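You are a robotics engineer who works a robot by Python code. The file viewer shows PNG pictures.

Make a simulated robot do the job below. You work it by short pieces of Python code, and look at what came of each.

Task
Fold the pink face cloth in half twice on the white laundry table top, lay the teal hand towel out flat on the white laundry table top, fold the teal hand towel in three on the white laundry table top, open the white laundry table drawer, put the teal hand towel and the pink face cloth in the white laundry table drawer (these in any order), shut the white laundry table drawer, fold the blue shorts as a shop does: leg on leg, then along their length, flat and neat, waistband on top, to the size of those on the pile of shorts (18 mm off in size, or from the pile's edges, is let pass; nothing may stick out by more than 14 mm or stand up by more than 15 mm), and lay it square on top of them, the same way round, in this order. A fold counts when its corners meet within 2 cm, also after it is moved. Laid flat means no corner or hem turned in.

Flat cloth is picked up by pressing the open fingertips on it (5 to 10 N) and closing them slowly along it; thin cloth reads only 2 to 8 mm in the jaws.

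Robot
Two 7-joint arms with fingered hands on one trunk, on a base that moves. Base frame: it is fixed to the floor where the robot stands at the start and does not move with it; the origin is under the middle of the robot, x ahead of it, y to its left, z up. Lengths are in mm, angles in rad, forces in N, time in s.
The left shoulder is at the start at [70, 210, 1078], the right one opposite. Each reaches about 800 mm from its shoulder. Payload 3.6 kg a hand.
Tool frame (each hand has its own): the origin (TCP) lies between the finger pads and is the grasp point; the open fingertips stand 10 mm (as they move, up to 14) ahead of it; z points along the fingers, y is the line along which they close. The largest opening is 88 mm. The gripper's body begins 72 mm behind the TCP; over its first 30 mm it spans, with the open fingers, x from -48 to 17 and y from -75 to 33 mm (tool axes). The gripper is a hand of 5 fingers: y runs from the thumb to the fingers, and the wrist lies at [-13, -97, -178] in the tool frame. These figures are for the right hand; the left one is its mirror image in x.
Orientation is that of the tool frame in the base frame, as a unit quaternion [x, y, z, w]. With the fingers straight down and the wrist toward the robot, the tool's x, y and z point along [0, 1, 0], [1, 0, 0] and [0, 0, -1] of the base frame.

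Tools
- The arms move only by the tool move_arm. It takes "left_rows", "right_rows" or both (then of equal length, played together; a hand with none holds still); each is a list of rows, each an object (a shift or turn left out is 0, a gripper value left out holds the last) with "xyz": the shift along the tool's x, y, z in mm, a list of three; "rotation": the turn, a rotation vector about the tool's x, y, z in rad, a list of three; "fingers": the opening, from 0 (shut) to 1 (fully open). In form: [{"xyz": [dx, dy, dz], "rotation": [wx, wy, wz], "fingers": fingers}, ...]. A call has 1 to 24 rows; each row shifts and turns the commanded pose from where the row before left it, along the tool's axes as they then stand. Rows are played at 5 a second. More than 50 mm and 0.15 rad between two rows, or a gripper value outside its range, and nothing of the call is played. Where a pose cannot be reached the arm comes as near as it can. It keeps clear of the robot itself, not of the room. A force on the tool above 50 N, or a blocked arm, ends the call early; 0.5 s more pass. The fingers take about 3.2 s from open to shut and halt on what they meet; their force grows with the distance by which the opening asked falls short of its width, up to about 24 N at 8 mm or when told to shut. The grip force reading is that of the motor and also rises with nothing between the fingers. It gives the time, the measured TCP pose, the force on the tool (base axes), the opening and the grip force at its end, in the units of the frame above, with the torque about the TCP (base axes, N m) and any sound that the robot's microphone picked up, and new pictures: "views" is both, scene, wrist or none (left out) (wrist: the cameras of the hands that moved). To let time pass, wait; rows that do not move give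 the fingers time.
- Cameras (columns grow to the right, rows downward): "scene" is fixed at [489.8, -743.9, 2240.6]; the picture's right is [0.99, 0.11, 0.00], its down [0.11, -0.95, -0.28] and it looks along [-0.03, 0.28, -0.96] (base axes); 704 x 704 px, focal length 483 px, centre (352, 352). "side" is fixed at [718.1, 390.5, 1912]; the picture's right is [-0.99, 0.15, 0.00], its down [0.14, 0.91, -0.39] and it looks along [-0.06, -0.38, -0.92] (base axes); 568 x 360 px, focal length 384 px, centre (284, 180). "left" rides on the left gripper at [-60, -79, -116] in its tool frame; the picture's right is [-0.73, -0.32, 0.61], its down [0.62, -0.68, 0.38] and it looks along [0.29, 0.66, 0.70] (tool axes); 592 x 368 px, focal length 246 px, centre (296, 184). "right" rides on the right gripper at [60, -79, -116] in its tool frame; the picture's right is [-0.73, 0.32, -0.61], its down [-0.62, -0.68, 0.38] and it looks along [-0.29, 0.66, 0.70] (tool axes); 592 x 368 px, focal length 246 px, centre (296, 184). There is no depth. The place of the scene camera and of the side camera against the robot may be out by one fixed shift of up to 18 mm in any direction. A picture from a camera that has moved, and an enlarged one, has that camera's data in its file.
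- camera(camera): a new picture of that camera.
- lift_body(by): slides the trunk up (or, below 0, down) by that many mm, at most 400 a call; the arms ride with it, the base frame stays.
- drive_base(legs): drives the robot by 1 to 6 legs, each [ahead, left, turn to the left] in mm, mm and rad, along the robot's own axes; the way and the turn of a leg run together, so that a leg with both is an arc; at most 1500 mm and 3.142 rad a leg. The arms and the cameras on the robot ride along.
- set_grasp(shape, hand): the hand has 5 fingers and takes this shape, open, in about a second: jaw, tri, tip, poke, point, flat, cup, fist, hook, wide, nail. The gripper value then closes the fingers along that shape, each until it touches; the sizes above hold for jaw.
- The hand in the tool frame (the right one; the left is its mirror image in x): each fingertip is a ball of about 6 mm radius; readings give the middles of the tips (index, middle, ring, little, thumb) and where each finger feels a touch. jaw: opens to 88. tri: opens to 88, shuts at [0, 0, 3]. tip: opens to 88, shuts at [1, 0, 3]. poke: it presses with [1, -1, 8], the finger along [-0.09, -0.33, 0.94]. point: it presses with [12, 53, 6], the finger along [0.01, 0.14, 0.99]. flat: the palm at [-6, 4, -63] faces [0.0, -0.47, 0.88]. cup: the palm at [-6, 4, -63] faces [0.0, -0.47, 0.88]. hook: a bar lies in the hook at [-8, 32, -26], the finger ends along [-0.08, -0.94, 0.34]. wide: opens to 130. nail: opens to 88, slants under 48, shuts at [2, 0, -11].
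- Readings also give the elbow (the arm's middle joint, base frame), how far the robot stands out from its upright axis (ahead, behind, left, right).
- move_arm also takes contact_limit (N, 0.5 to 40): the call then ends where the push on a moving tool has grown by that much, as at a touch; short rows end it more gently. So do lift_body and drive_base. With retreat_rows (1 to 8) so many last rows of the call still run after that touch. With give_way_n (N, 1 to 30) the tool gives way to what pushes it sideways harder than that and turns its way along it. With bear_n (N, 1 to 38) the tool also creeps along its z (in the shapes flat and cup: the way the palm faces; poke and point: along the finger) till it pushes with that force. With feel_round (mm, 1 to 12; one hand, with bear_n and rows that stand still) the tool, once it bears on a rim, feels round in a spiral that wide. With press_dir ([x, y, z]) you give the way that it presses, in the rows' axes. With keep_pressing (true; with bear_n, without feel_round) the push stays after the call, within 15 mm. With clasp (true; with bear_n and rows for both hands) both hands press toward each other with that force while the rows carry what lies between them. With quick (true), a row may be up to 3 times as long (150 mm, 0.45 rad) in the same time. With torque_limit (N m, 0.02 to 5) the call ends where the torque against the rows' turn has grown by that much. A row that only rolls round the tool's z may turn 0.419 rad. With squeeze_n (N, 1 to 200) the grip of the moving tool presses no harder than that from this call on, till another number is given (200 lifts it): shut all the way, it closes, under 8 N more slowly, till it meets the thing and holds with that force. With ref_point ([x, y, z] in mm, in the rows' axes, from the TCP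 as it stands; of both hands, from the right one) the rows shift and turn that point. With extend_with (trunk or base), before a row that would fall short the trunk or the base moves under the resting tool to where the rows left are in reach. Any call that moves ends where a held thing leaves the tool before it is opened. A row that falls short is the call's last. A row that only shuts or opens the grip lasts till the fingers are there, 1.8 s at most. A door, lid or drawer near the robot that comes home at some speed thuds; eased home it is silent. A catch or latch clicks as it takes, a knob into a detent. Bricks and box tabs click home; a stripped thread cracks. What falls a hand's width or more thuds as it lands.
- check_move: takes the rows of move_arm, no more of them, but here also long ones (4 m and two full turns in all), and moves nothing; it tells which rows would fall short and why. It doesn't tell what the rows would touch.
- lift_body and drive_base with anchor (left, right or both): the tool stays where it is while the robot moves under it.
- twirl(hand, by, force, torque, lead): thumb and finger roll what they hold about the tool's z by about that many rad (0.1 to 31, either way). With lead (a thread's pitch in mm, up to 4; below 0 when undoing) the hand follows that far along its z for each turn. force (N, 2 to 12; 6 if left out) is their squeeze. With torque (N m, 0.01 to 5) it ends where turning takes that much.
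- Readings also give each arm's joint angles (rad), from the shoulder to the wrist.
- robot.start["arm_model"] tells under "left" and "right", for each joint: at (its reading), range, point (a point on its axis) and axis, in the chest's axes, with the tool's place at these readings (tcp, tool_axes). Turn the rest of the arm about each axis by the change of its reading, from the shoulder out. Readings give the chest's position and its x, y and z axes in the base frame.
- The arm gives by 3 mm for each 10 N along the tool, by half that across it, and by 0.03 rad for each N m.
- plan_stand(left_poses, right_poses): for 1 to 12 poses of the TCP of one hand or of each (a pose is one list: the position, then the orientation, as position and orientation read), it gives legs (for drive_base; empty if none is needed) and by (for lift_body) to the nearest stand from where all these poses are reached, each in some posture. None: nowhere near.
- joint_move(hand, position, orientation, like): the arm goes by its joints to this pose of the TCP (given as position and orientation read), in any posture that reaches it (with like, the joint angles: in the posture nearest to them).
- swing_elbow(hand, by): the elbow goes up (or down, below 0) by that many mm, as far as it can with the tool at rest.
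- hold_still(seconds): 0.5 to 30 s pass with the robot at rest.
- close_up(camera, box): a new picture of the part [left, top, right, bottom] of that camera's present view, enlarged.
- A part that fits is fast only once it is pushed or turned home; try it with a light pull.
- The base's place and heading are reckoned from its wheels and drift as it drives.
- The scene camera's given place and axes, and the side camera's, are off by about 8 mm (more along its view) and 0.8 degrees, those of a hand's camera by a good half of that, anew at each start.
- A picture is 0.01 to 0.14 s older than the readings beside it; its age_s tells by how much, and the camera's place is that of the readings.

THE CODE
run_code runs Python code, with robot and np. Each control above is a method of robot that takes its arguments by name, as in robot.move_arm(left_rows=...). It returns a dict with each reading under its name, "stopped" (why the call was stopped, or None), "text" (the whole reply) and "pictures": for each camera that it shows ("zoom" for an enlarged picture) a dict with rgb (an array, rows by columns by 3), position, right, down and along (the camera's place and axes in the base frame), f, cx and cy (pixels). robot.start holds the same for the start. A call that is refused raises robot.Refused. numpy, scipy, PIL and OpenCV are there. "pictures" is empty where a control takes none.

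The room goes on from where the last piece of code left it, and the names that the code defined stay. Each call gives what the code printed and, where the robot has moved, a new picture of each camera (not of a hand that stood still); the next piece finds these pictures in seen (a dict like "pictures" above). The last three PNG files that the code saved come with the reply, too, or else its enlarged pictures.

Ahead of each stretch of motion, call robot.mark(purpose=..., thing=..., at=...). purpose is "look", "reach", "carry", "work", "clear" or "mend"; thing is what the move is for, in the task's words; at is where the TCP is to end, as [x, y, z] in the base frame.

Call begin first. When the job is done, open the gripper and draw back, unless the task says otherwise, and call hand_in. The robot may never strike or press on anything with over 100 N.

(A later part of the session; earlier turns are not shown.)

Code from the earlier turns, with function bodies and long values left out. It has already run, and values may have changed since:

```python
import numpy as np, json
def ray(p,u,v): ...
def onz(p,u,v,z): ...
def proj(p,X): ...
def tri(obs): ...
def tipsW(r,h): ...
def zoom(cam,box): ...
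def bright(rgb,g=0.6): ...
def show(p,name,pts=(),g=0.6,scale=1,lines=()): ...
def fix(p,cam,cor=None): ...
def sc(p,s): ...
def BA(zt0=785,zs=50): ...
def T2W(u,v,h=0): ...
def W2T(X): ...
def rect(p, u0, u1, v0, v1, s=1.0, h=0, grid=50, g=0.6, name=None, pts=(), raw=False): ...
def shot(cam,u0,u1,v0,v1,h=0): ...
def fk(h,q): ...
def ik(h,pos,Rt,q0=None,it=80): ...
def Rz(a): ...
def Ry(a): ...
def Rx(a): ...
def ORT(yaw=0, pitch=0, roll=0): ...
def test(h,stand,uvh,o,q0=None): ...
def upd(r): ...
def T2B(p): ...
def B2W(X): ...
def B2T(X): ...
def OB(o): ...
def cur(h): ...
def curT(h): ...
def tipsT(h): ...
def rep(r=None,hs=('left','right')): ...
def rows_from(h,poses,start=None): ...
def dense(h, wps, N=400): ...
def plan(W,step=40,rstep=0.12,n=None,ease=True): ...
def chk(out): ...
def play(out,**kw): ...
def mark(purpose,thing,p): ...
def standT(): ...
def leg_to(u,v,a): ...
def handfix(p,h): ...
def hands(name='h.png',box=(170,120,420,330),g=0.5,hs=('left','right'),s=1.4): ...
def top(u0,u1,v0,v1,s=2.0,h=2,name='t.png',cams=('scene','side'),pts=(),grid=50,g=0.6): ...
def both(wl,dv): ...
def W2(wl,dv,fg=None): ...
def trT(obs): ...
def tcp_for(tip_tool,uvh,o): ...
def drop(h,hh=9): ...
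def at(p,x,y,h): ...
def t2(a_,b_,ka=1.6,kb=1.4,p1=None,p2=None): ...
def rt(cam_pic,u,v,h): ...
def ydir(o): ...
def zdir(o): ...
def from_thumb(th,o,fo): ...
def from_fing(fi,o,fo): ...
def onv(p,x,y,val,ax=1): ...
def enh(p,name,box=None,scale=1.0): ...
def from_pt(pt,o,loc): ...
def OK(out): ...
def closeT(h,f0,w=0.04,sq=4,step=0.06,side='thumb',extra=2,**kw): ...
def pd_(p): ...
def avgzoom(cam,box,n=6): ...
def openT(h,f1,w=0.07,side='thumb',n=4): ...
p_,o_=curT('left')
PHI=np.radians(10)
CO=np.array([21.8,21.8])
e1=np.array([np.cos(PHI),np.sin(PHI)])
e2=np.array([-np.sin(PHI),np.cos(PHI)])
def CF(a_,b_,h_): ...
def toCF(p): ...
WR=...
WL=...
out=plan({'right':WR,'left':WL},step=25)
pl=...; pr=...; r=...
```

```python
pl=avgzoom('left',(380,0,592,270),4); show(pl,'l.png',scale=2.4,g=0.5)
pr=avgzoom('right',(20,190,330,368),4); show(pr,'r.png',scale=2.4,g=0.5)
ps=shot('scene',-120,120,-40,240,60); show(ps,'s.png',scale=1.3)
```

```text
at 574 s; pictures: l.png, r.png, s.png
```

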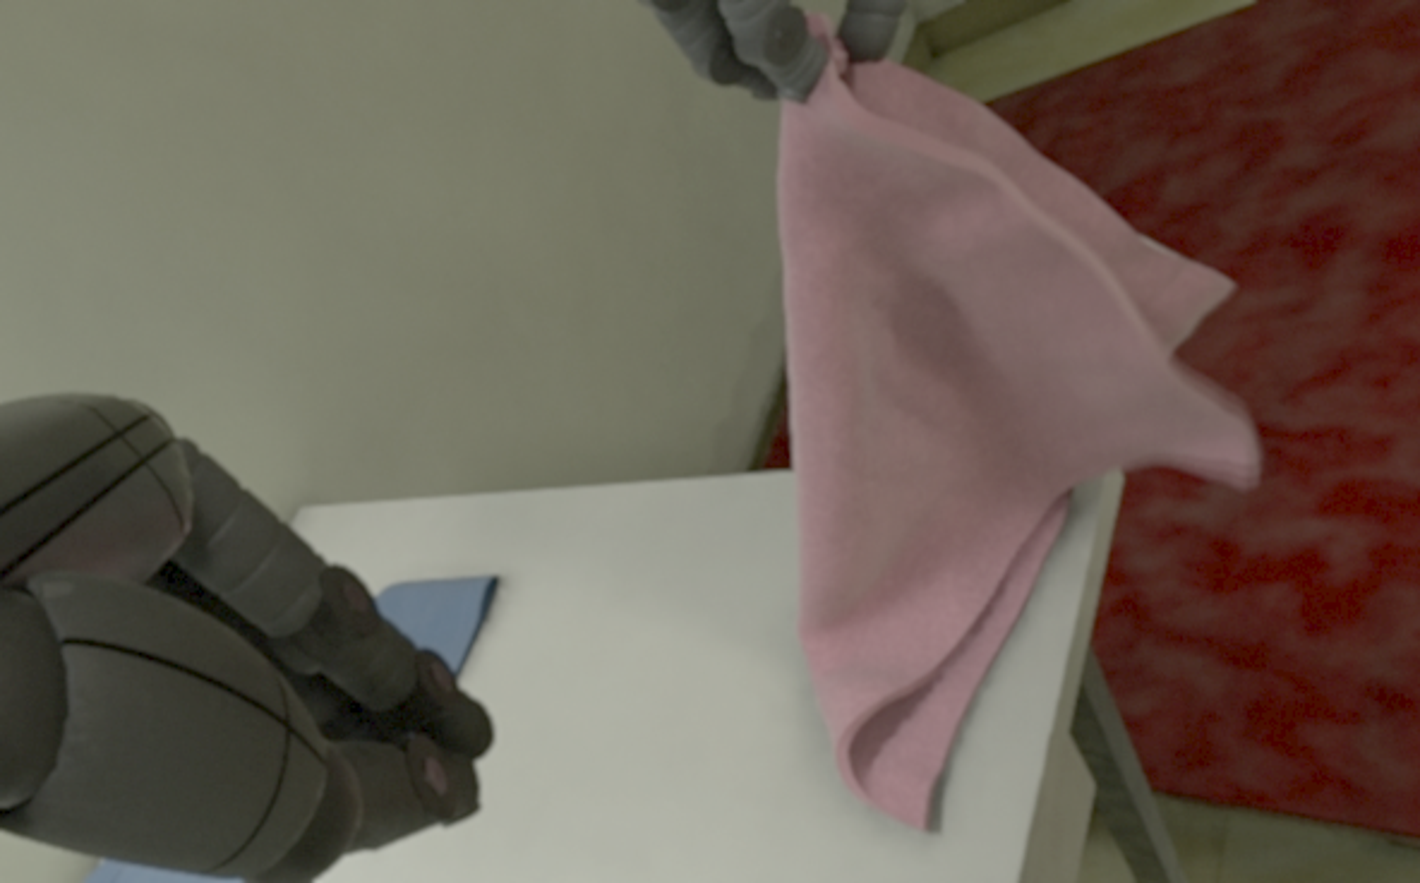

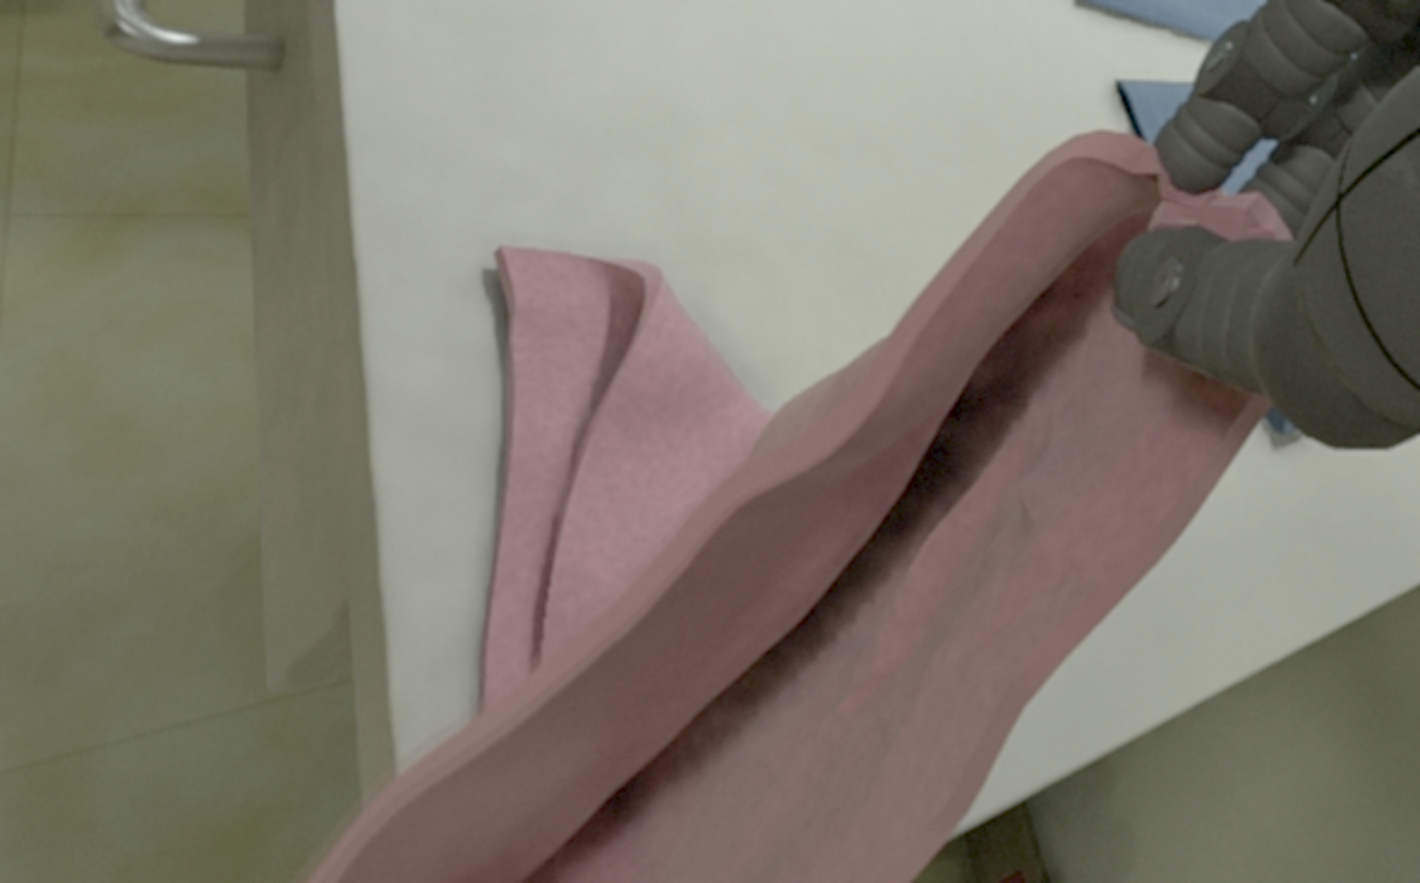

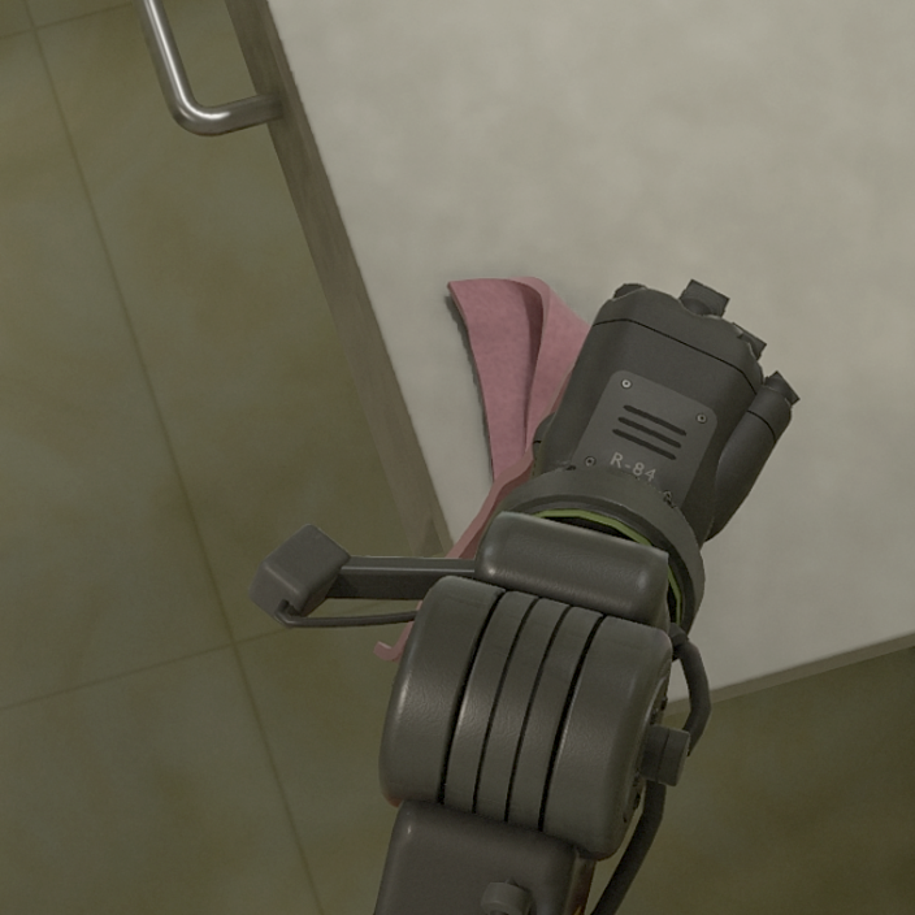

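```python
print('TL',trT([(pl,1245/2.4,485/2.4),(ps,378/1.3,645/1.3)]))
print('TL bend',trT([(pl,1255/2.4,440/2.4),(ps,388/1.3,660/1.3)]))
pd=shot('side',-200,120,-100,340,80)
print('BR',trT([(pl,1235/2.4,287/2.4),(pd,514/2,314/2)]))
print('BL',trT([(pl,930/2.4,828/2.4),(pr,500/2.4,248/2.4),(ps,448/1.3,283/1.3)]))
print('edge',trT([(pl,1172/2.4,358/2.4),(ps,418/1.3,612/1.3)]))
print('edge2',trT([(pl,990/2.4,165/2.4),(pr,745/2.4,500/2.4),(ps,497/1.3,480/1.3)]))
print(pl['position'].round(), W2T(pl['position']).round())
pl=avgzoom('left',(490,90,592,180),1); show(pl,'l.png',scale=2,g=0.5)
ps=shot('scene',-90,10,0,100,40); show(ps,'s.png',scale=1.0)
```

```text
TL (array([-41.4,  44. ,  29.4]), [2.0, 2.0])
TL bend (array([-42.7,  34.6,  41.1]), [1.2, 1.2])
BR (array([-28.3,  93.6, 134.6]), [30.8, 30.8])
BL (array([ 30.7, 177.6,  10.1]), [0.9, 0.7, 1.0])
edge (array([-31.5,  37.1,  86.9]), [5.5, 5.5])
edge2 (array([-10.4,  47.1, 177.1]), [10.0, 5.9, 5.7])
[ 497. -101. 1114.] [-77. 261. 334.]
at 577 s; pictures: l.png, s.png
```

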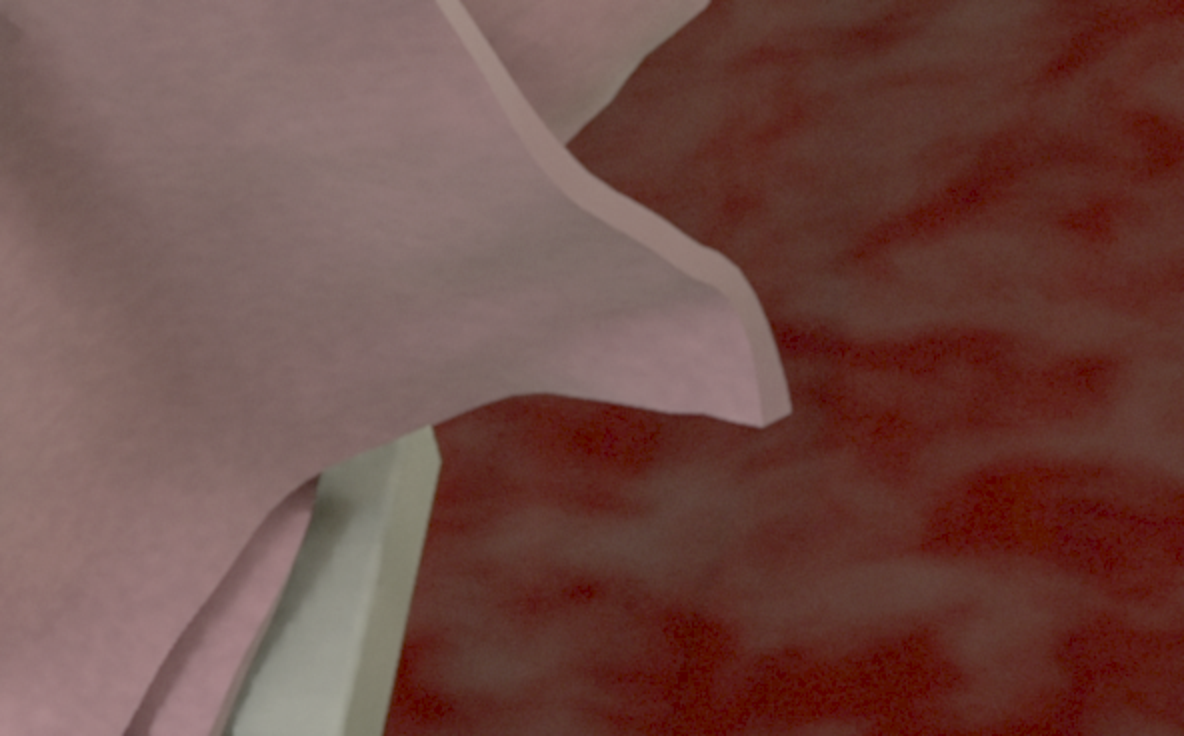

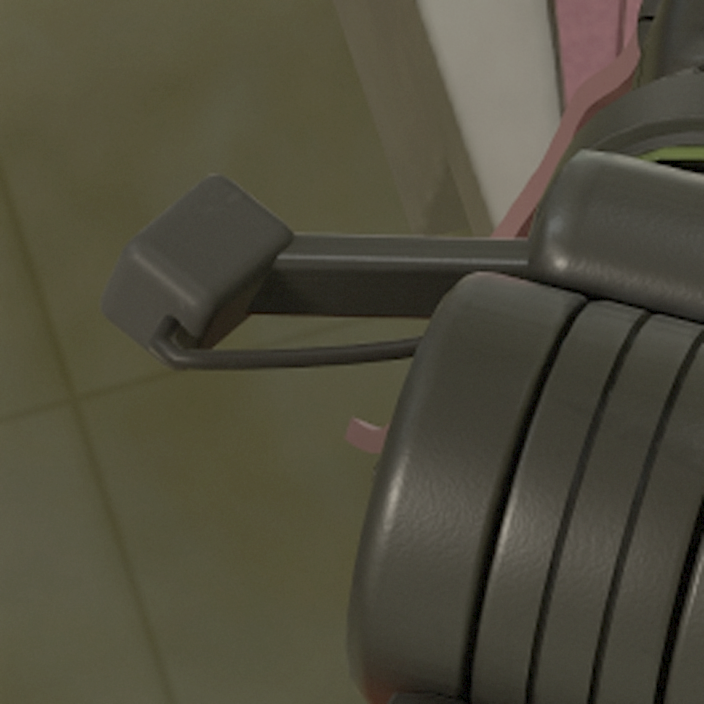

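```python
stn=(-444,184,-0.013,1074)
for yw in (10,30,50,70,90):
    for rl in (-60,-80,-100):
        for p_ in [(-10,200,130),(30,160,130)]:
            print(test('left',stn,p_,(yw,0,rl)))
for yw in (-40,-20,0):
    print(test('right',stn,(50,150,330),(yw,20)))
    print(test('right',stn,(50,150,330),(yw,40)))
for o in [(10,35),(0,35),(-15,35),(-15,15),(-30,35)]:
    print(test('left',stn,(-15,250,25),o))
```

```text
l (-10, 200, 130) (10, 0, -60) err 0 0.00 margin 0.07 q [ 0.55  0.81 -0.84  2.44  0.38 -0.99  1.91] elbow [-235.  598.  111.]
l (30, 160, 130) (10, 0, -60) err 0 0.00 margin 0.25 q [ 0.66  0.63 -0.9   2.26  0.37 -1.02  1.88] elbow [-196.  553.  100.]
l (-10, 200, 130) (10, 0, -80) err 0 0.00 margin 0.15 q [ 0.1   0.62 -0.51  2.36  0.4  -0.62  1.7 ] elbow [-320.  558.   40.]
l (30, 160, 130) (10, 0, -80) err 0 0.00 margin 0.31 q [ 0.25  0.46 -0.6   2.2   0.38 -0.66  1.67] elbow [-277.  514.   28.]
l (-10, 200, 130) (10, 0, -100) err 0 0.00 margin 0.29 q [-0.04  0.53 -0.49  2.22  0.5  -0.17  1.65] elbow [-355.  536.   22.]
l (30, 160, 130) (10, 0, -100) err 0 0.00 margin 0.45 q [ 0.12  0.39 -0.57  2.07  0.47 -0.22  1.63] elbow [-313.  493.    9.]
l (-10, 200, 130) (30, 0, -60) err 0 0.00 margin 0.00 q [ 0.13  0.21 -0.57  2.51 -0.11 -1.4   1.58] elbow [-310.  441.   -3.]
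l (30, 160, 130) (30, 0, -60) err 0 0.00 margin 0.04 q [ 0.25  0.1  -0.62  2.32 -0.16 -1.37  1.59] elbow [-275.  405.    3.]
l (-10, 200, 130) (30, 0, -80) err 0 0.00 margin 0.06 q [-0.11  0.24 -0.5   2.46 -0.16 -0.84  1.75] elbow [-381.  454.   -8.]
l (30, 160, 130) (30, 0, -80) err 0 0.00 margin 0.23 q [ 0.04  0.14 -0.57  2.28 -0.22 -0.86  1.78] elbow [-335.  419.  -10.]
l (-10, 200, 130) (30, 0, -100) err 0 0.00 margin 0.22 q [-0.28  0.12 -0.41  2.3  -0.14 -0.29  1.8 ] elbow [-432.  418.   -7.]
l (30, 160, 130) (30, 0, -100) err 0 0.00 margin 0.38 q [-0.13  0.01 -0.46  2.14 -0.23 -0.31  1.83] elbow [-388.  382.  -13.]
l (-10, 200, 130) (50, 0, -60) err 0 0.00 margin 0.06 q [-0.13 -0.26 -0.64  2.45 -0.73 -1.31  1.43] elbow [-390.  299.    1.]
l (30, 160, 130) (50, 0, -60) err 0 0.00 margin 0.08 q [ 0.03 -0.29 -0.65  2.25 -0.75 -1.33  1.54] elbow [-343.  287.    6.]
l (-10, 200, 130) (50, 0, -80) err 0 0.00 margin 0.10 q [-0.21 -0.01 -0.66  2.41 -0.81 -0.94  1.95] elbow [-415.  372.  -10.]
l (30, 160, 130) (50, 0, -80) err 0 0.00 margin 0.29 q [-0.04 -0.08 -0.7   2.22 -0.84 -0.98  2.02] elbow [-364.  349.  -10.]
l (-10, 200, 130) (50, 0, -100) err 0 0.00 margin 0.26 q [-0.39 -0.13 -0.52  2.25 -1.24 -0.37  2.52] elbow [-466.  340.    5.]
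l (30, 160, 130) (50, 0, -100) err 0 0.00 margin 0.30 q [-0.16 -0.1  -0.63  2.08 -1.3  -0.56  2.64] elbow [-399.  345.   -9.]
l (-10, 200, 130) (70, 0, -60) err 0 0.00 margin 0.00 q [-0.16 -0.4  -0.76  2.28 -1.24 -1.36  1.73] elbow [-399.  255.   20.]
l (30, 160, 130) (70, 0, -60) err 17 0.09 margin 0.00 q [ 0.08 -0.38 -0.77  2.06 -1.17 -1.41  1.86] elbow [-333.  259.   19.]
l (-10, 200, 130) (70, 0, -80) err 0 0.00 margin 0.21 q [-0.21 -0.2  -0.79  2.24 -1.36 -1.12  2.22] elbow [-417.  313.   -0.]
l (30, 160, 130) (70, 0, -80) err 0 0.00 margin 0.13 q [-0.04 -0.27 -0.79  2.04 -1.34 -1.18  2.28] elbow [-367.  291.    4.]
l (-10, 200, 130) (70, 0, -100) err 0 0.00 margin 0.18 q [-0.15 -0.02 -0.83  2.1  -1.62 -1.07  2.82] elbow [-399.  364.  -11.]
l (30, 160, 130) (70, 0, -100) err 0 0.00 margin 0.16 q [ 0.01 -0.13 -0.84  1.9  -1.6  -1.11  2.84] elbow [-353.  333.   -7.]
l (-10, 200, 130) (90, 0, -60) err 10 0.21 margin 0.00 q [-0.12 -0.4  -0.81  2.04 -1.59 -1.41  2.01] elbow [-389.  254.   20.]
l (30, 160, 130) (90, 0, -60) err 318 1.72 margin 0.00 q [ 1.3   0.05 -1.64  2.51  0.19 -1.41  3.  ] elbow [-78. 376. 211.]
l (-10, 200, 130) (90, 0, -80) err 0 0.00 margin 0.00 q [-0.17 -0.4  -0.81  1.99 -1.73 -1.35  2.43] elbow [-402.  255.   20.]
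l (30, 160, 130) (90, 0, -80) err 9 0.06 margin 0.00 q [ 0.03 -0.4  -0.79  1.76 -1.67 -1.41  2.49] elbow [-346.  254.   21.]
l (-10, 200, 130) (90, 0, -100) err 0 0.00 margin 0.06 q [-0.1  -0.25 -0.82  1.86 -1.9  -1.35  2.88] elbow [-385.  297.    2.]
l (30, 160, 130) (90, 0, -100) err 0 0.00 margin 0.01 q [ 0.06 -0.35 -0.81  1.63 -1.86 -1.4   2.92] elbow [-339.  268.   15.]
r (50, 150, 330) (-40, 20) err 0 0.00 margin 0.00 q [ 2.71 -0.07 -2.26  1.7   1.82 -1.41  2.  ] elbow [-236.   15.  564.]
r (50, 150, 330) (-40, 40) err 0 0.00 margin 0.00 q [ 2.81 -0.29 -2.35  1.81  1.69 -1.41  2.22] elbow [-266.   77.  561.]
r (50, 150, 330) (-20, 20) err 0 0.00 margin 0.08 q [ 2.62  0.18 -2.11  1.9   1.52 -1.33  1.89] elbow [-216.  -62.  553.]
r (50, 150, 330) (-20, 40) err 0 0.00 margin 0.02 q [ 2.71  0.03 -2.21  2.07  1.26 -1.39  2.23] elbow [-237.  -16.  567.]
r (50, 150, 330) (0, 20) err 0 0.00 margin 0.16 q [ 2.45  0.44 -1.93  2.03  1.29 -1.25  1.64] elbow [-190. -138.  511.]
r (50, 150, 330) (0, 40) err 0 0.00 margin 0.05 q [ 2.49  0.4  -2.04  2.24  0.85 -1.36  2.01] elbow [-193. -126.  519.]
l (-15, 250, 25) (10, 35) err 78 0.33 margin 0.00 q [ 2.05 -0.4  -2.57  2.33  0.74 -1.41  3.  ] elbow [-119.  255.  401.]
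l (-15, 250, 25) (0, 35) err 0 0.00 margin 0.16 q [-0.22  0.11 -0.59  2.35 -0.7  -1.03  0.59] elbow [-415.  411.  -10.]
l (-15, 250, 25) (-15, 35) err 0 0.00 margin 0.12 q [ 0.09  0.62 -0.81  2.4  -0.42 -1.06  0.92] elbow [-327.  553.   36.]
l (-15, 250, 25) (-15, 15) err 0 0.00 margin 0.04 q [ 1.16  0.8  -1.65  2.39  0.19 -1.38  1.48] elbow [-157.  590.  198.]
l (-15, 250, 25) (-30, 35) err 0 0.00 margin 0.14 q [ 0.55  0.97 -1.24  2.38 -0.32 -0.85  1.27] elbow [-259.  629.  133.]
at 577 s; pictures: none, as the robot has not moved
```

```python
WR=[((32,130,300),(48,22),None),((42,250,305),(48,22),None),((42,235,245),(48,22),None),((40,195,200),(48,25),None),((30,135,160),(48,28),None)]
WL=[((20,340,250),(-45,12),0.3),((10,420,230),(-50,15),0.4),((5,420,190),(-55,20),0.4),((0,400,150),(-58,25),0.4),((-15,350,120),(-60,28),0.4)]
out=plan({'right':WR,'left':WL},step=22)
if OK(out):
    mark('mend','pink face cloth',WR[-1][0])
    r=play(out); rep(r); print(r['stopped'])
    pl=handfix(robot.camera(camera='left')['pictures']['left'],'left'); show(pl,'l.png',scale=2)
    pr=handfix(robot.camera(camera='right')['pictures']['right'],'right'); show(pr,'r.png',scale=2)
    top(-100,200,20,380,2.2,5,'top.png')
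```

```text
24 rows: every row is in reach
left fingertips at the last pose, as now bent (base frame): [[519.0, -3.0, 898.0], [528.0, 9.0, 899.0], [534.0, 22.0, 901.0], [540.0, 34.0, 911.0], [518.0, 7.0, 895.0]]
right fingertips at the last pose, as now bent (base frame): [[642.0, -165.0, 942.0], [657.0, -168.0, 942.0], [667.0, -179.0, 943.0], [678.0, -186.0, 952.0], [641.0, -181.0, 935.0]]
left T [-15.4 350.8 120.2] o [-59.9  28.1  -0.2] F [0.5, 1.2, 1.3] w 32.1 g 0.1 q [ 1.57  1.47 -1.8   2.27  2.08 -0.34 -0.72]
right T [ 29.8 135.4 159.9] o [47.9 27.9  0.1] F [0.8, 0.3, -0.2] w 8.7 g 4.8 q [ 1.14  0.94 -1.16  2.28  0.84 -0.76  0.62]
t 584.3 chest z 1072.0
None
at 584 s; pictures: scene, right, left, side, l.png, r.png, top.png
```

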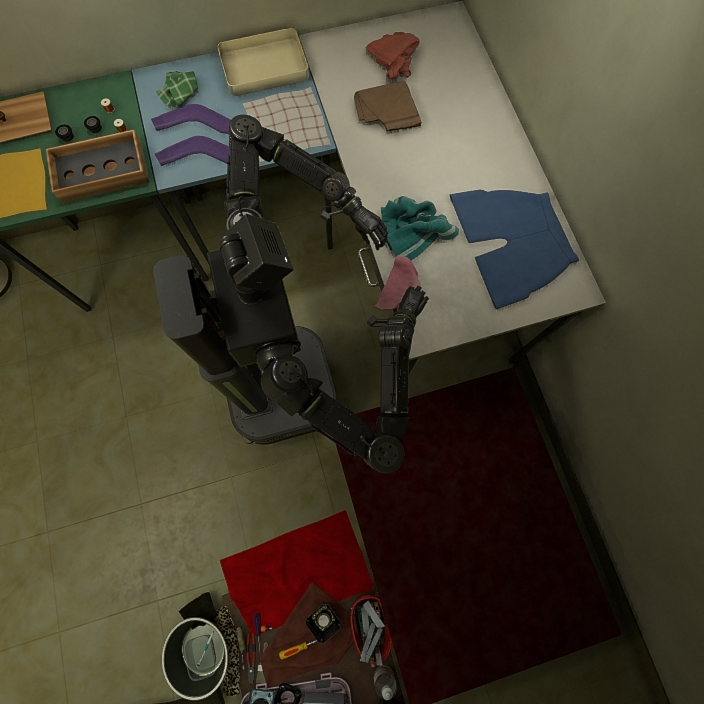

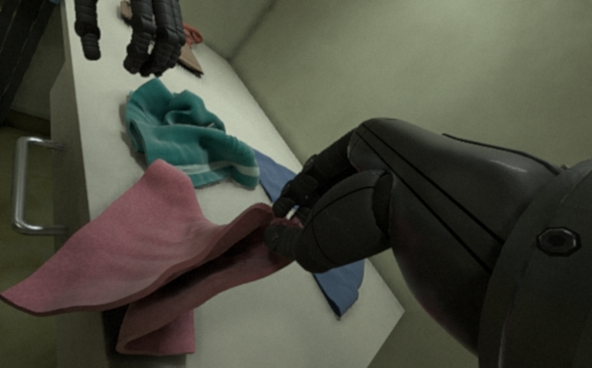

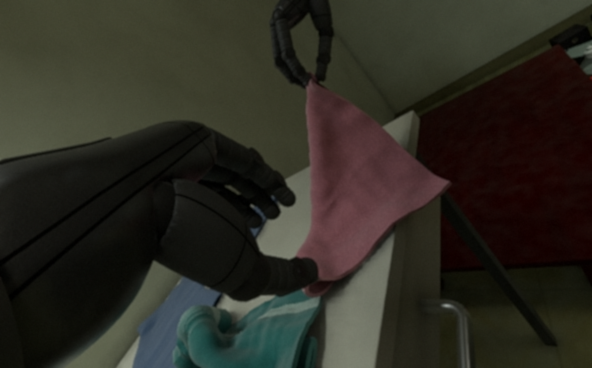

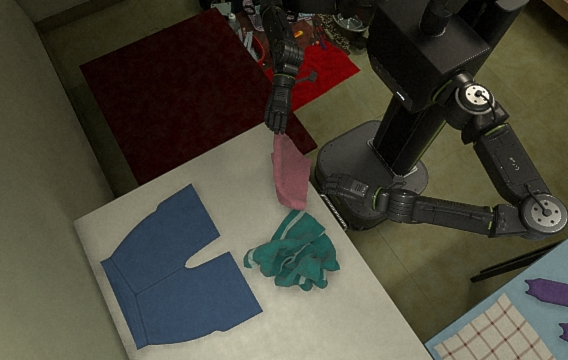

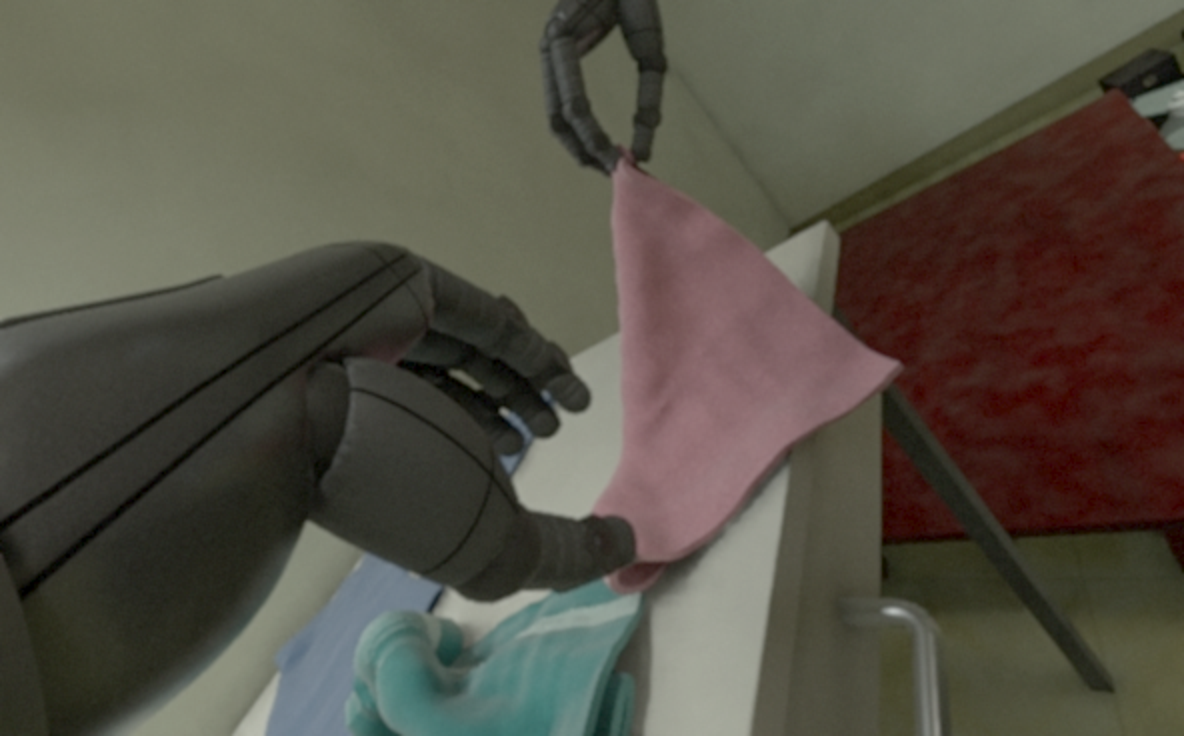

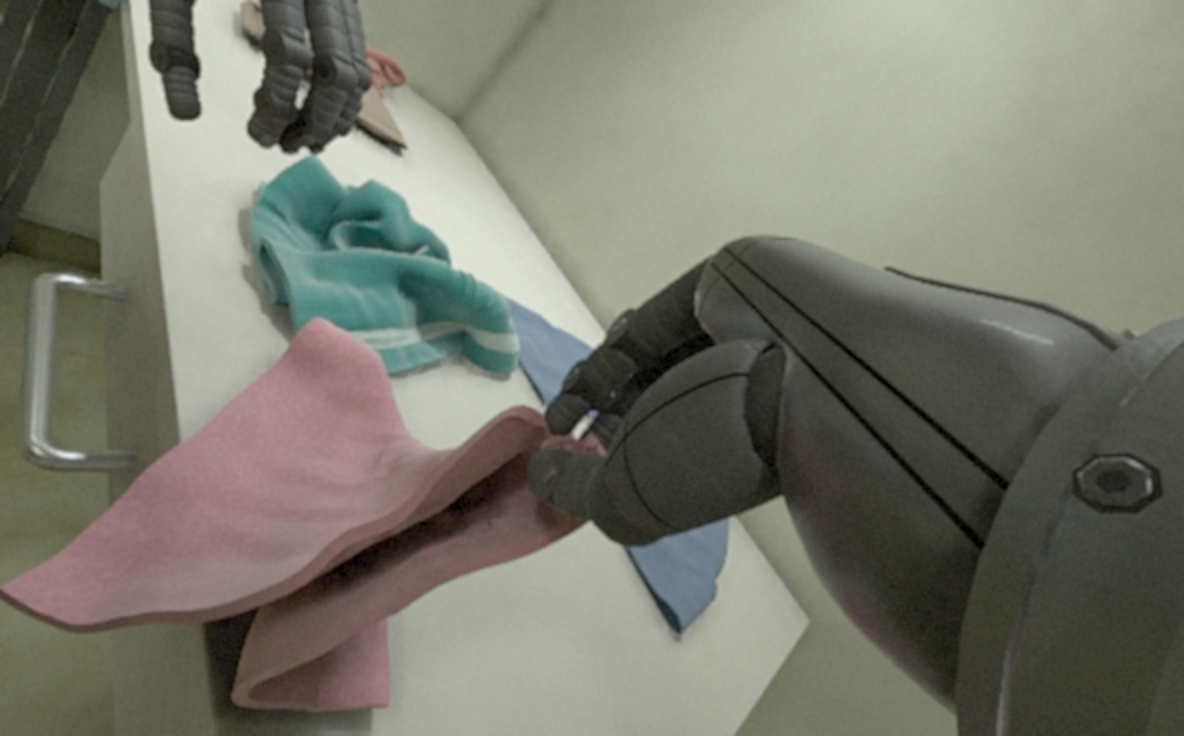

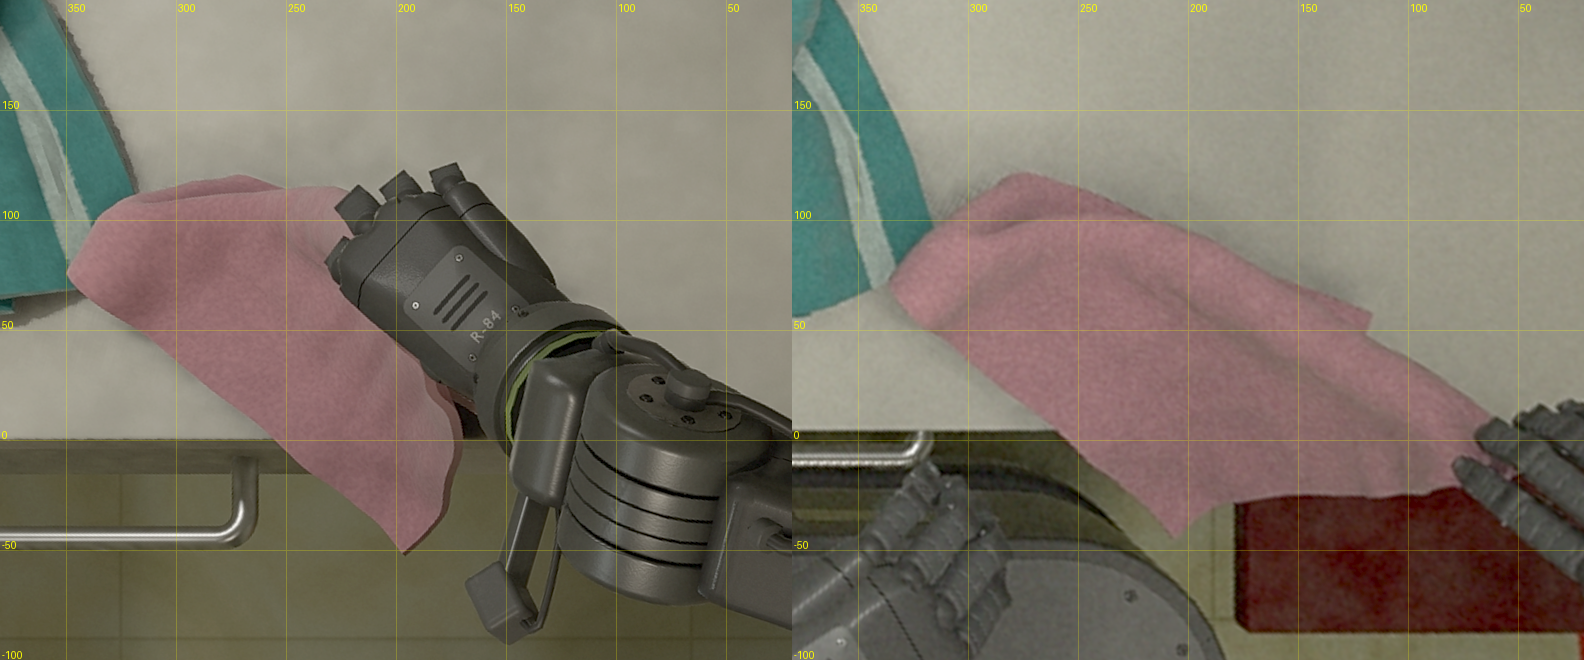

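```python
ps=shot('scene',-80,20,150,260,0); show(ps,'s.png',scale=1.0)
pl=avgzoom('left',(370,130,480,240),2); show(pl,'l.png',scale=1.6)
pr=avgzoom('right',(0,230,130,350),2); show(pr,'r.png',scale=1.6)
```

```text
at 584 s; pictures: s.png, l.png, r.png
```

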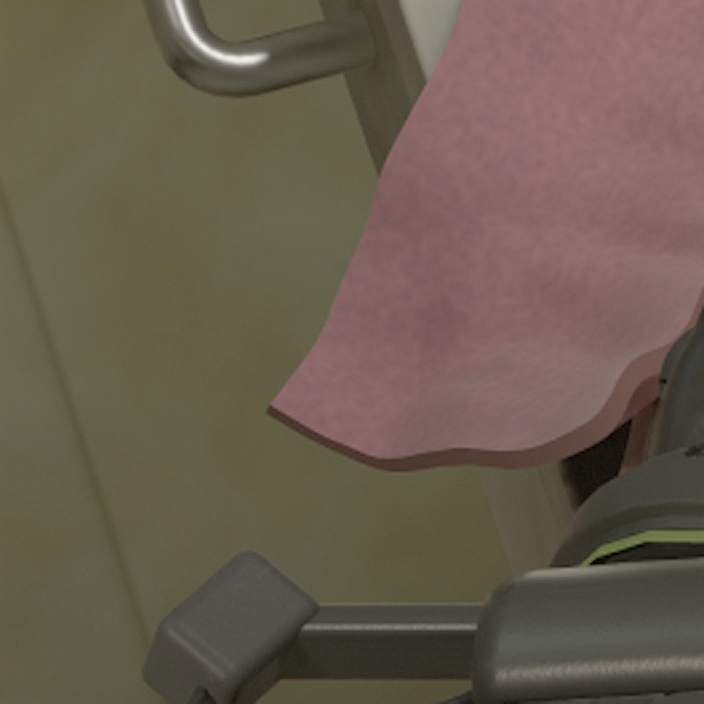

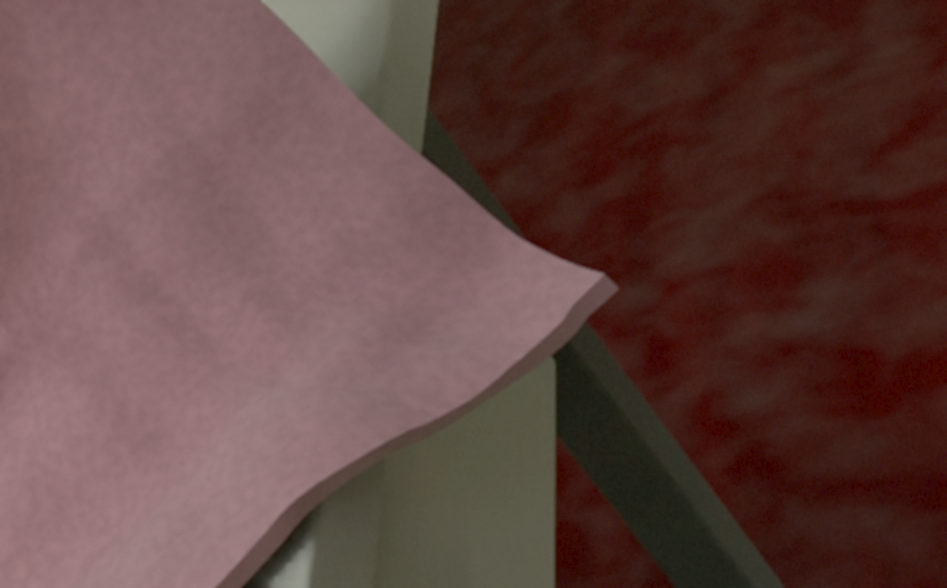

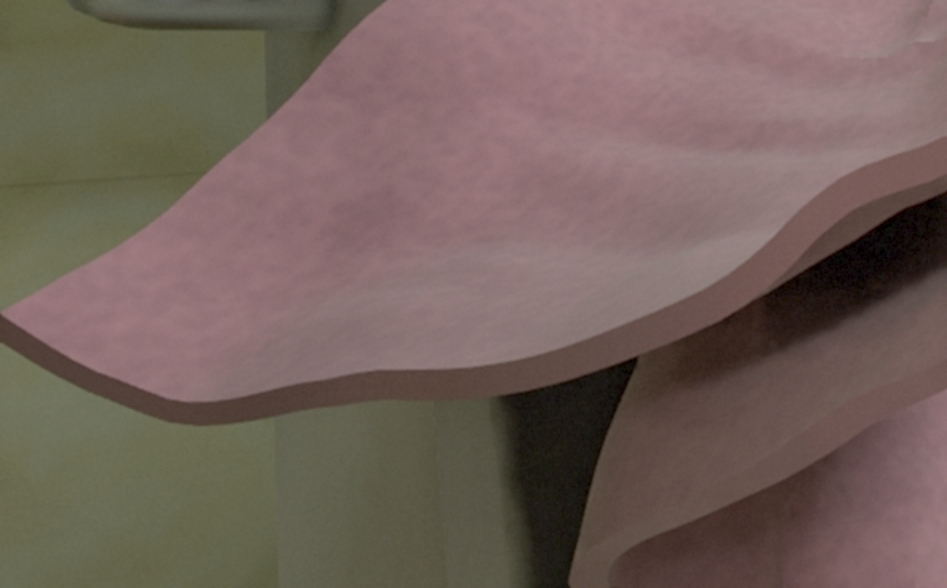

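```python
print('TL',trT([(ps,272,404),(pl,603/1.6,272/1.6),(pr,0/1.6,312/1.6)]))
print('R1',trT([(ps,385,459),(pl,520/1.6,234/1.6),(pr,180/1.6,403/1.6)]))
print('L1',trT([(ps,318,345),(pl,548/1.6,335/1.6),(pr,160/1.6,218/1.6)]))
print('L2',trT([(ps,385,165),(pl,385/1.6,443/1.6),(pr,345/1.6,40/1.6)]))
print('R3',trT([(ps,600,408),(pr,735/1.6,270/1.6)]))
```

```text
TL (array([-48.2, 200.4,  -3.4]), [1.3, 2.1, 0.8])
R1 (array([-31.5, 182.4,  -2.2]), [0.4, 0.6, 0.7])
L1 (array([-35.3, 211.4,  -4.7]), [1.5, 0.2, 1.5])
L2 (array([-12.6, 239.7,   4.2]), [1.3, 2.2, 2.3])
R3 (array([ -4. , 152. ,  78.5]), [0.6, 0.6])
at 584 s; pictures: none, as the robot has not moved
```

```python
o=(-32,52)
WR=[((34,85,128),(48,30),None),((35,45,80),(48,35),None)]
WL=[((-50,280,60),(-45,42),0.3),(from_thumb((-64,220,-17),o,0.3),o,0.3)]
out=plan({'right':WR,'left':WL},step=25)
if OK(out):
    mark('mend','pink face cloth',WL[-1][0])
    r=play(out); rep(r); print(r['stopped'])
    pl=avgzoom('left',(200,60,440,320),2); show(pl,'l.png',scale=1.6)
    pr=handfix(robot.camera(camera='right')['pictures']['right'],'right'); show(pr,'r.png',scale=2)
    ps=shot('scene',-80,40,140,270,0); show(ps,'s.png',scale=1.0)
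```

```text
10 rows: every row is in reach
left fingertips at the last pose, as now bent (base frame): [[551.0, -144.0, 796.0], [553.0, -129.0, 796.0], [553.0, -116.0, 798.0], [549.0, -102.0, 806.0], [523.0, -134.0, 758.0]]
right fingertips at the last pose, as now bent (base frame): [[682.0, -246.0, 864.0], [697.0, -250.0, 863.0], [707.0, -261.0, 863.0], [718.0, -269.0, 873.0], [681.0, -262.0, 854.0]]
left T [-55.3 213.4  -0.7] o [-32.4  52.    0.2] F [0.7, 0.7, 1.5] w 27.3 g 0.1 q [-0.41  0.38 -0.46  2.26 -0.14 -0.17  0.27]
right T [35.2 44.6 79.8] o [48.  34.9  0.1] F [0.4, 0.2, -0.3] w 8.7 g 5.1 q [ 0.89  1.23 -1.24  2.17  0.82 -0.2   0.41]
t 588.5 chest z 1074.2
None
at 589 s; pictures: scene, right, left, side, l.png, r.png, s.png
```

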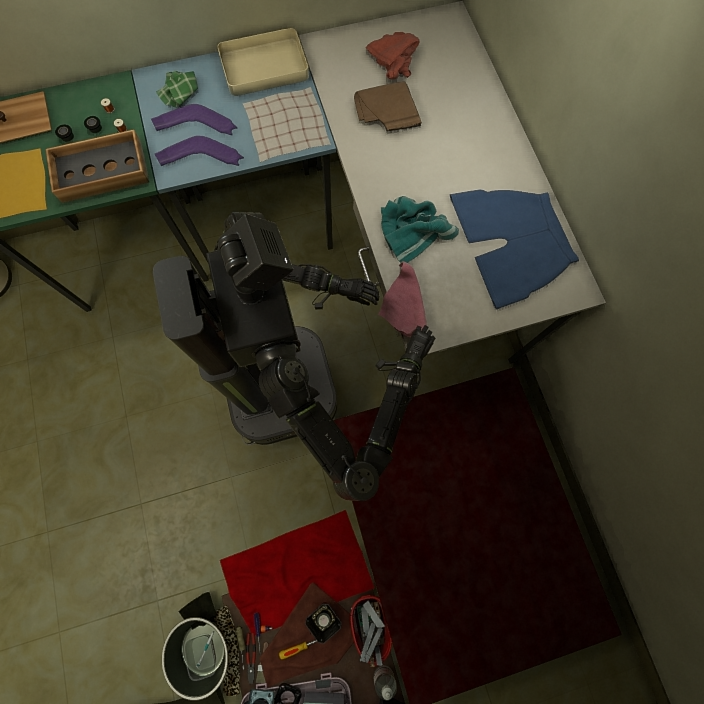

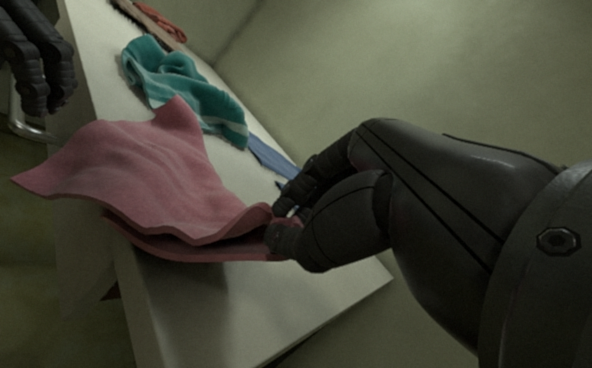

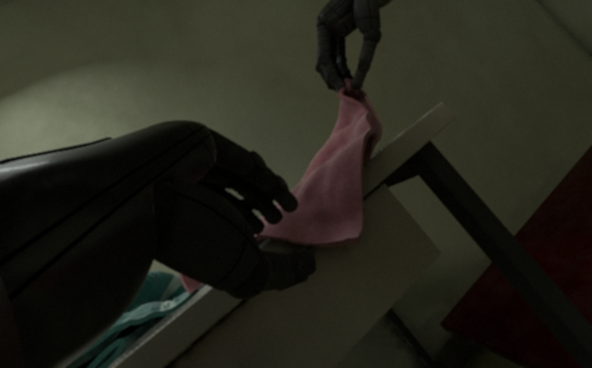

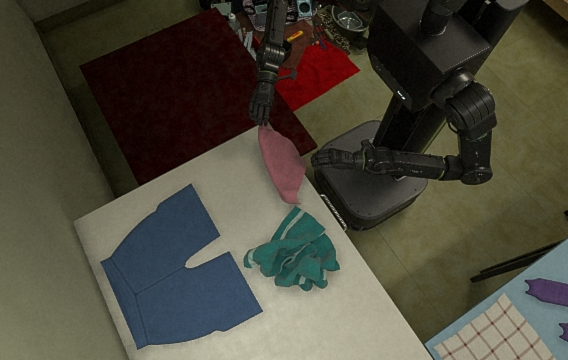

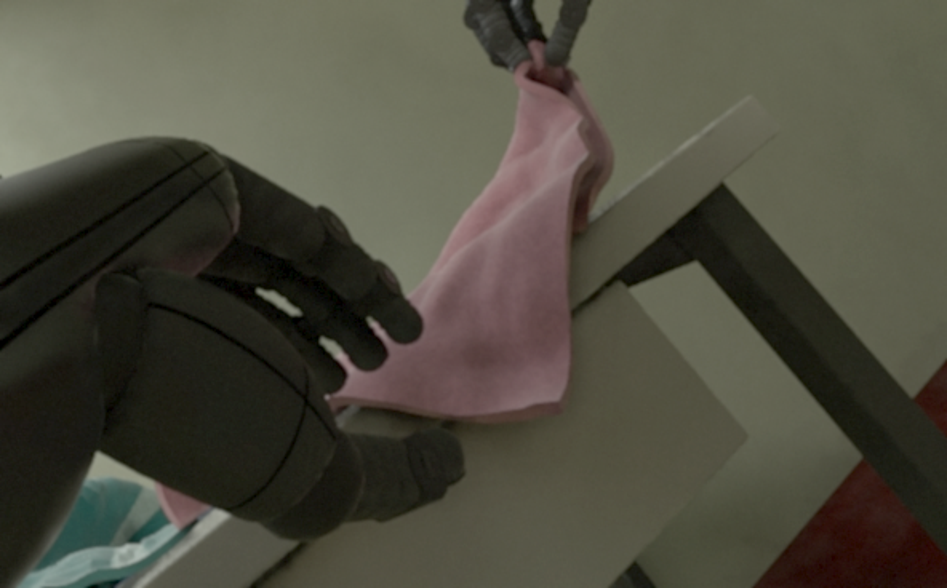

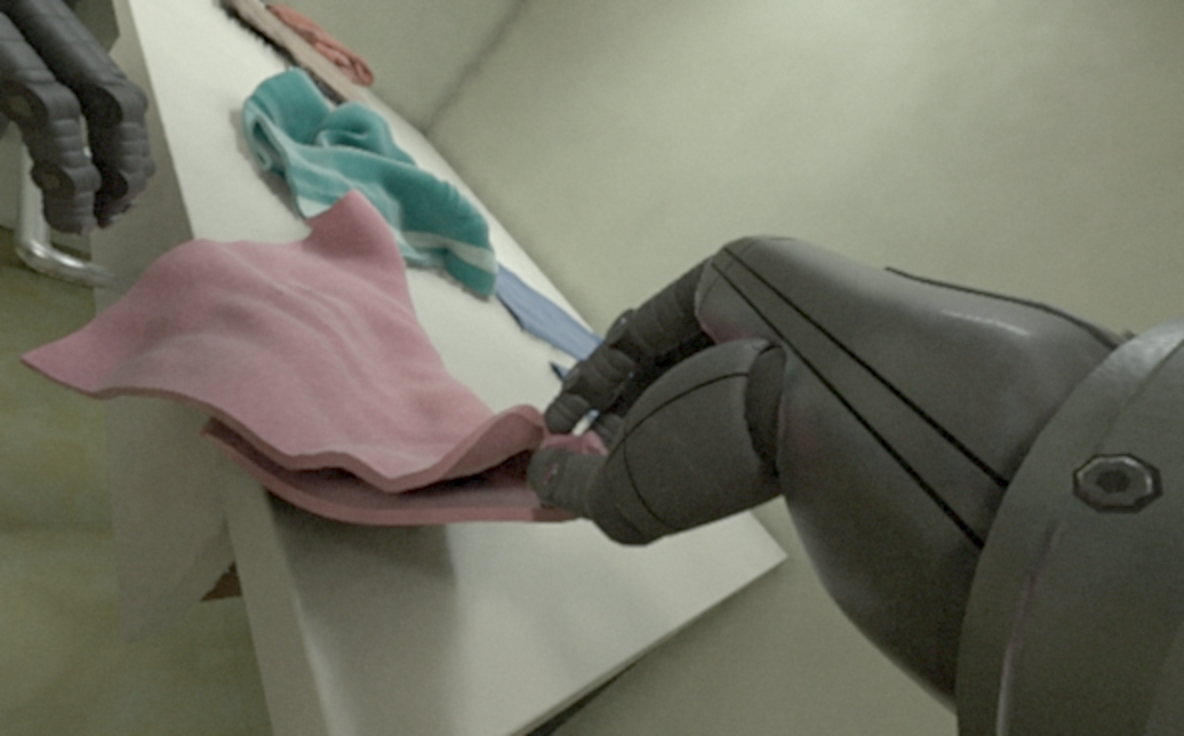

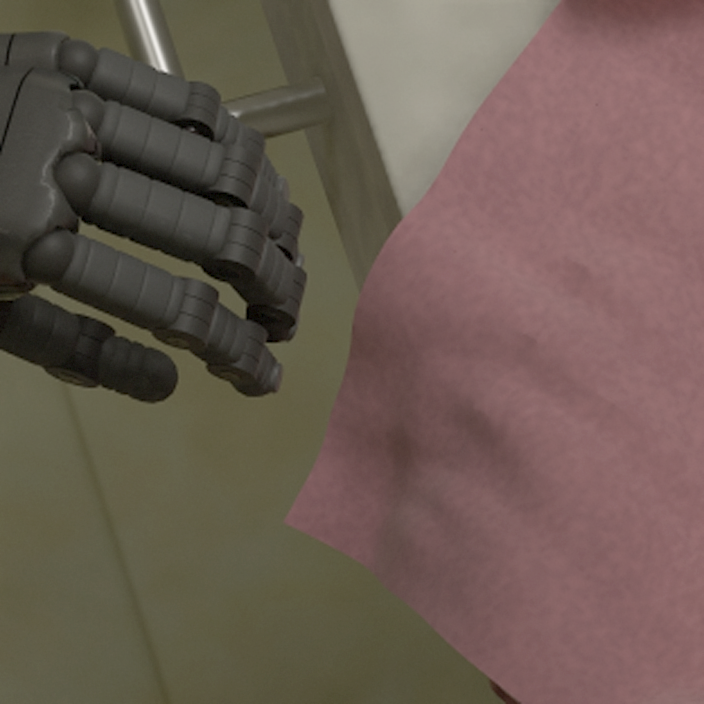

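```python
print('TL',trT([(ps,285,520),(pl,562/1.6,402/1.6),(pr,22/2,354/2)]))
print('R1',trT([(ps,372,567),(pl,570/1.6,350/1.6),(pr,100/2,390/2)]))
print('L1',trT([(ps,320,455),(pl,470/1.6,418/1.6),(pr,85/2,322/2)]))
print('L2',trT([(ps,365,285),(pl,345/1.6,399/1.6),(pr,175/2,248/2)]))
print('BR',trT([(pl,583/1.6,232/1.6),(pr,203/2,432/2)]))
print(np.round(tipsT('left'),1))
```

```text
TL (array([-43. , 180.1, -31.6]), [0.5, 0.0, 0.5])
R1 (array([-26.5, 161.1, -25.6]), [1.4, 0.5, 1.2])
L1 (array([-29.5, 195.9, -23.1]), [5.0, 5.6, 1.1])
L2 (array([-11.6, 222.6,   5.2]), [3.3, 3.7, 1.8])
BR (array([-10.6, 121. ,  -0.2]), [0.7, 0.7])
[[-45.8 202.   12.4]
 [-39.2 212.8  12.9]
 [-33.1 226.6  14.8]
 [-31.5 240.6  21.9]
 [-63.7 219.  -17.5]]
at 589 s; pictures: none, as the robot has not moved
```

```python
o=(-32,68)
WL=[(from_thumb((-56,200,-44),(-32,64),0.5),(-32,64),0.58),(from_thumb((-23,182,-41),o,0.58),o,0.58)]
out=plan({'left':WL},step=14)
if OK(out):
    mark('mend','pink face cloth',from_thumb((-29,183,2),o,0.1))
    r=play(out,contact_limit=8); rep(r,('left',)); print(r['stopped']); print(np.round(tipsT('left'),1))
    pl=avgzoom('left',(200,120,440,340),2); show(pl,'l.png',scale=1.6)
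    pr=avgzoom('right',(0,60,200,280),2); show(pr,'r.png',scale=1.6)
    ps=shot('scene',-80,40,140,270,0); show(ps,'s.png',scale=1.0)
```

```text
7 rows: every row is in reach
left fingertips at the last pose, as now bent (base frame): [[596.0, -160.0, 786.0], [598.0, -146.0, 786.0], [597.0, -132.0, 787.0], [591.0, -118.0, 793.0], [581.0, -153.0, 750.0]]
left T [-13.9 177.1 -10.3] o [-32.4  68.1   0.6] F [1.1, 0.8, 1.1] w 49.8 g 0.1 q [-0.3   0.17 -0.45  1.92 -0.19  0.27  0.21]
t 591.6 chest z 1074.2
None
[[ -5.  165.5  17.5]
 [  3.  177.7  18.2]
 [  8.2 190.8  18.8]
 [  8.2 206.6  24.4]
 [-21.7 182.5 -40.8]]
at 592 s; pictures: scene, left, side, l.png, r.png, s.png
```

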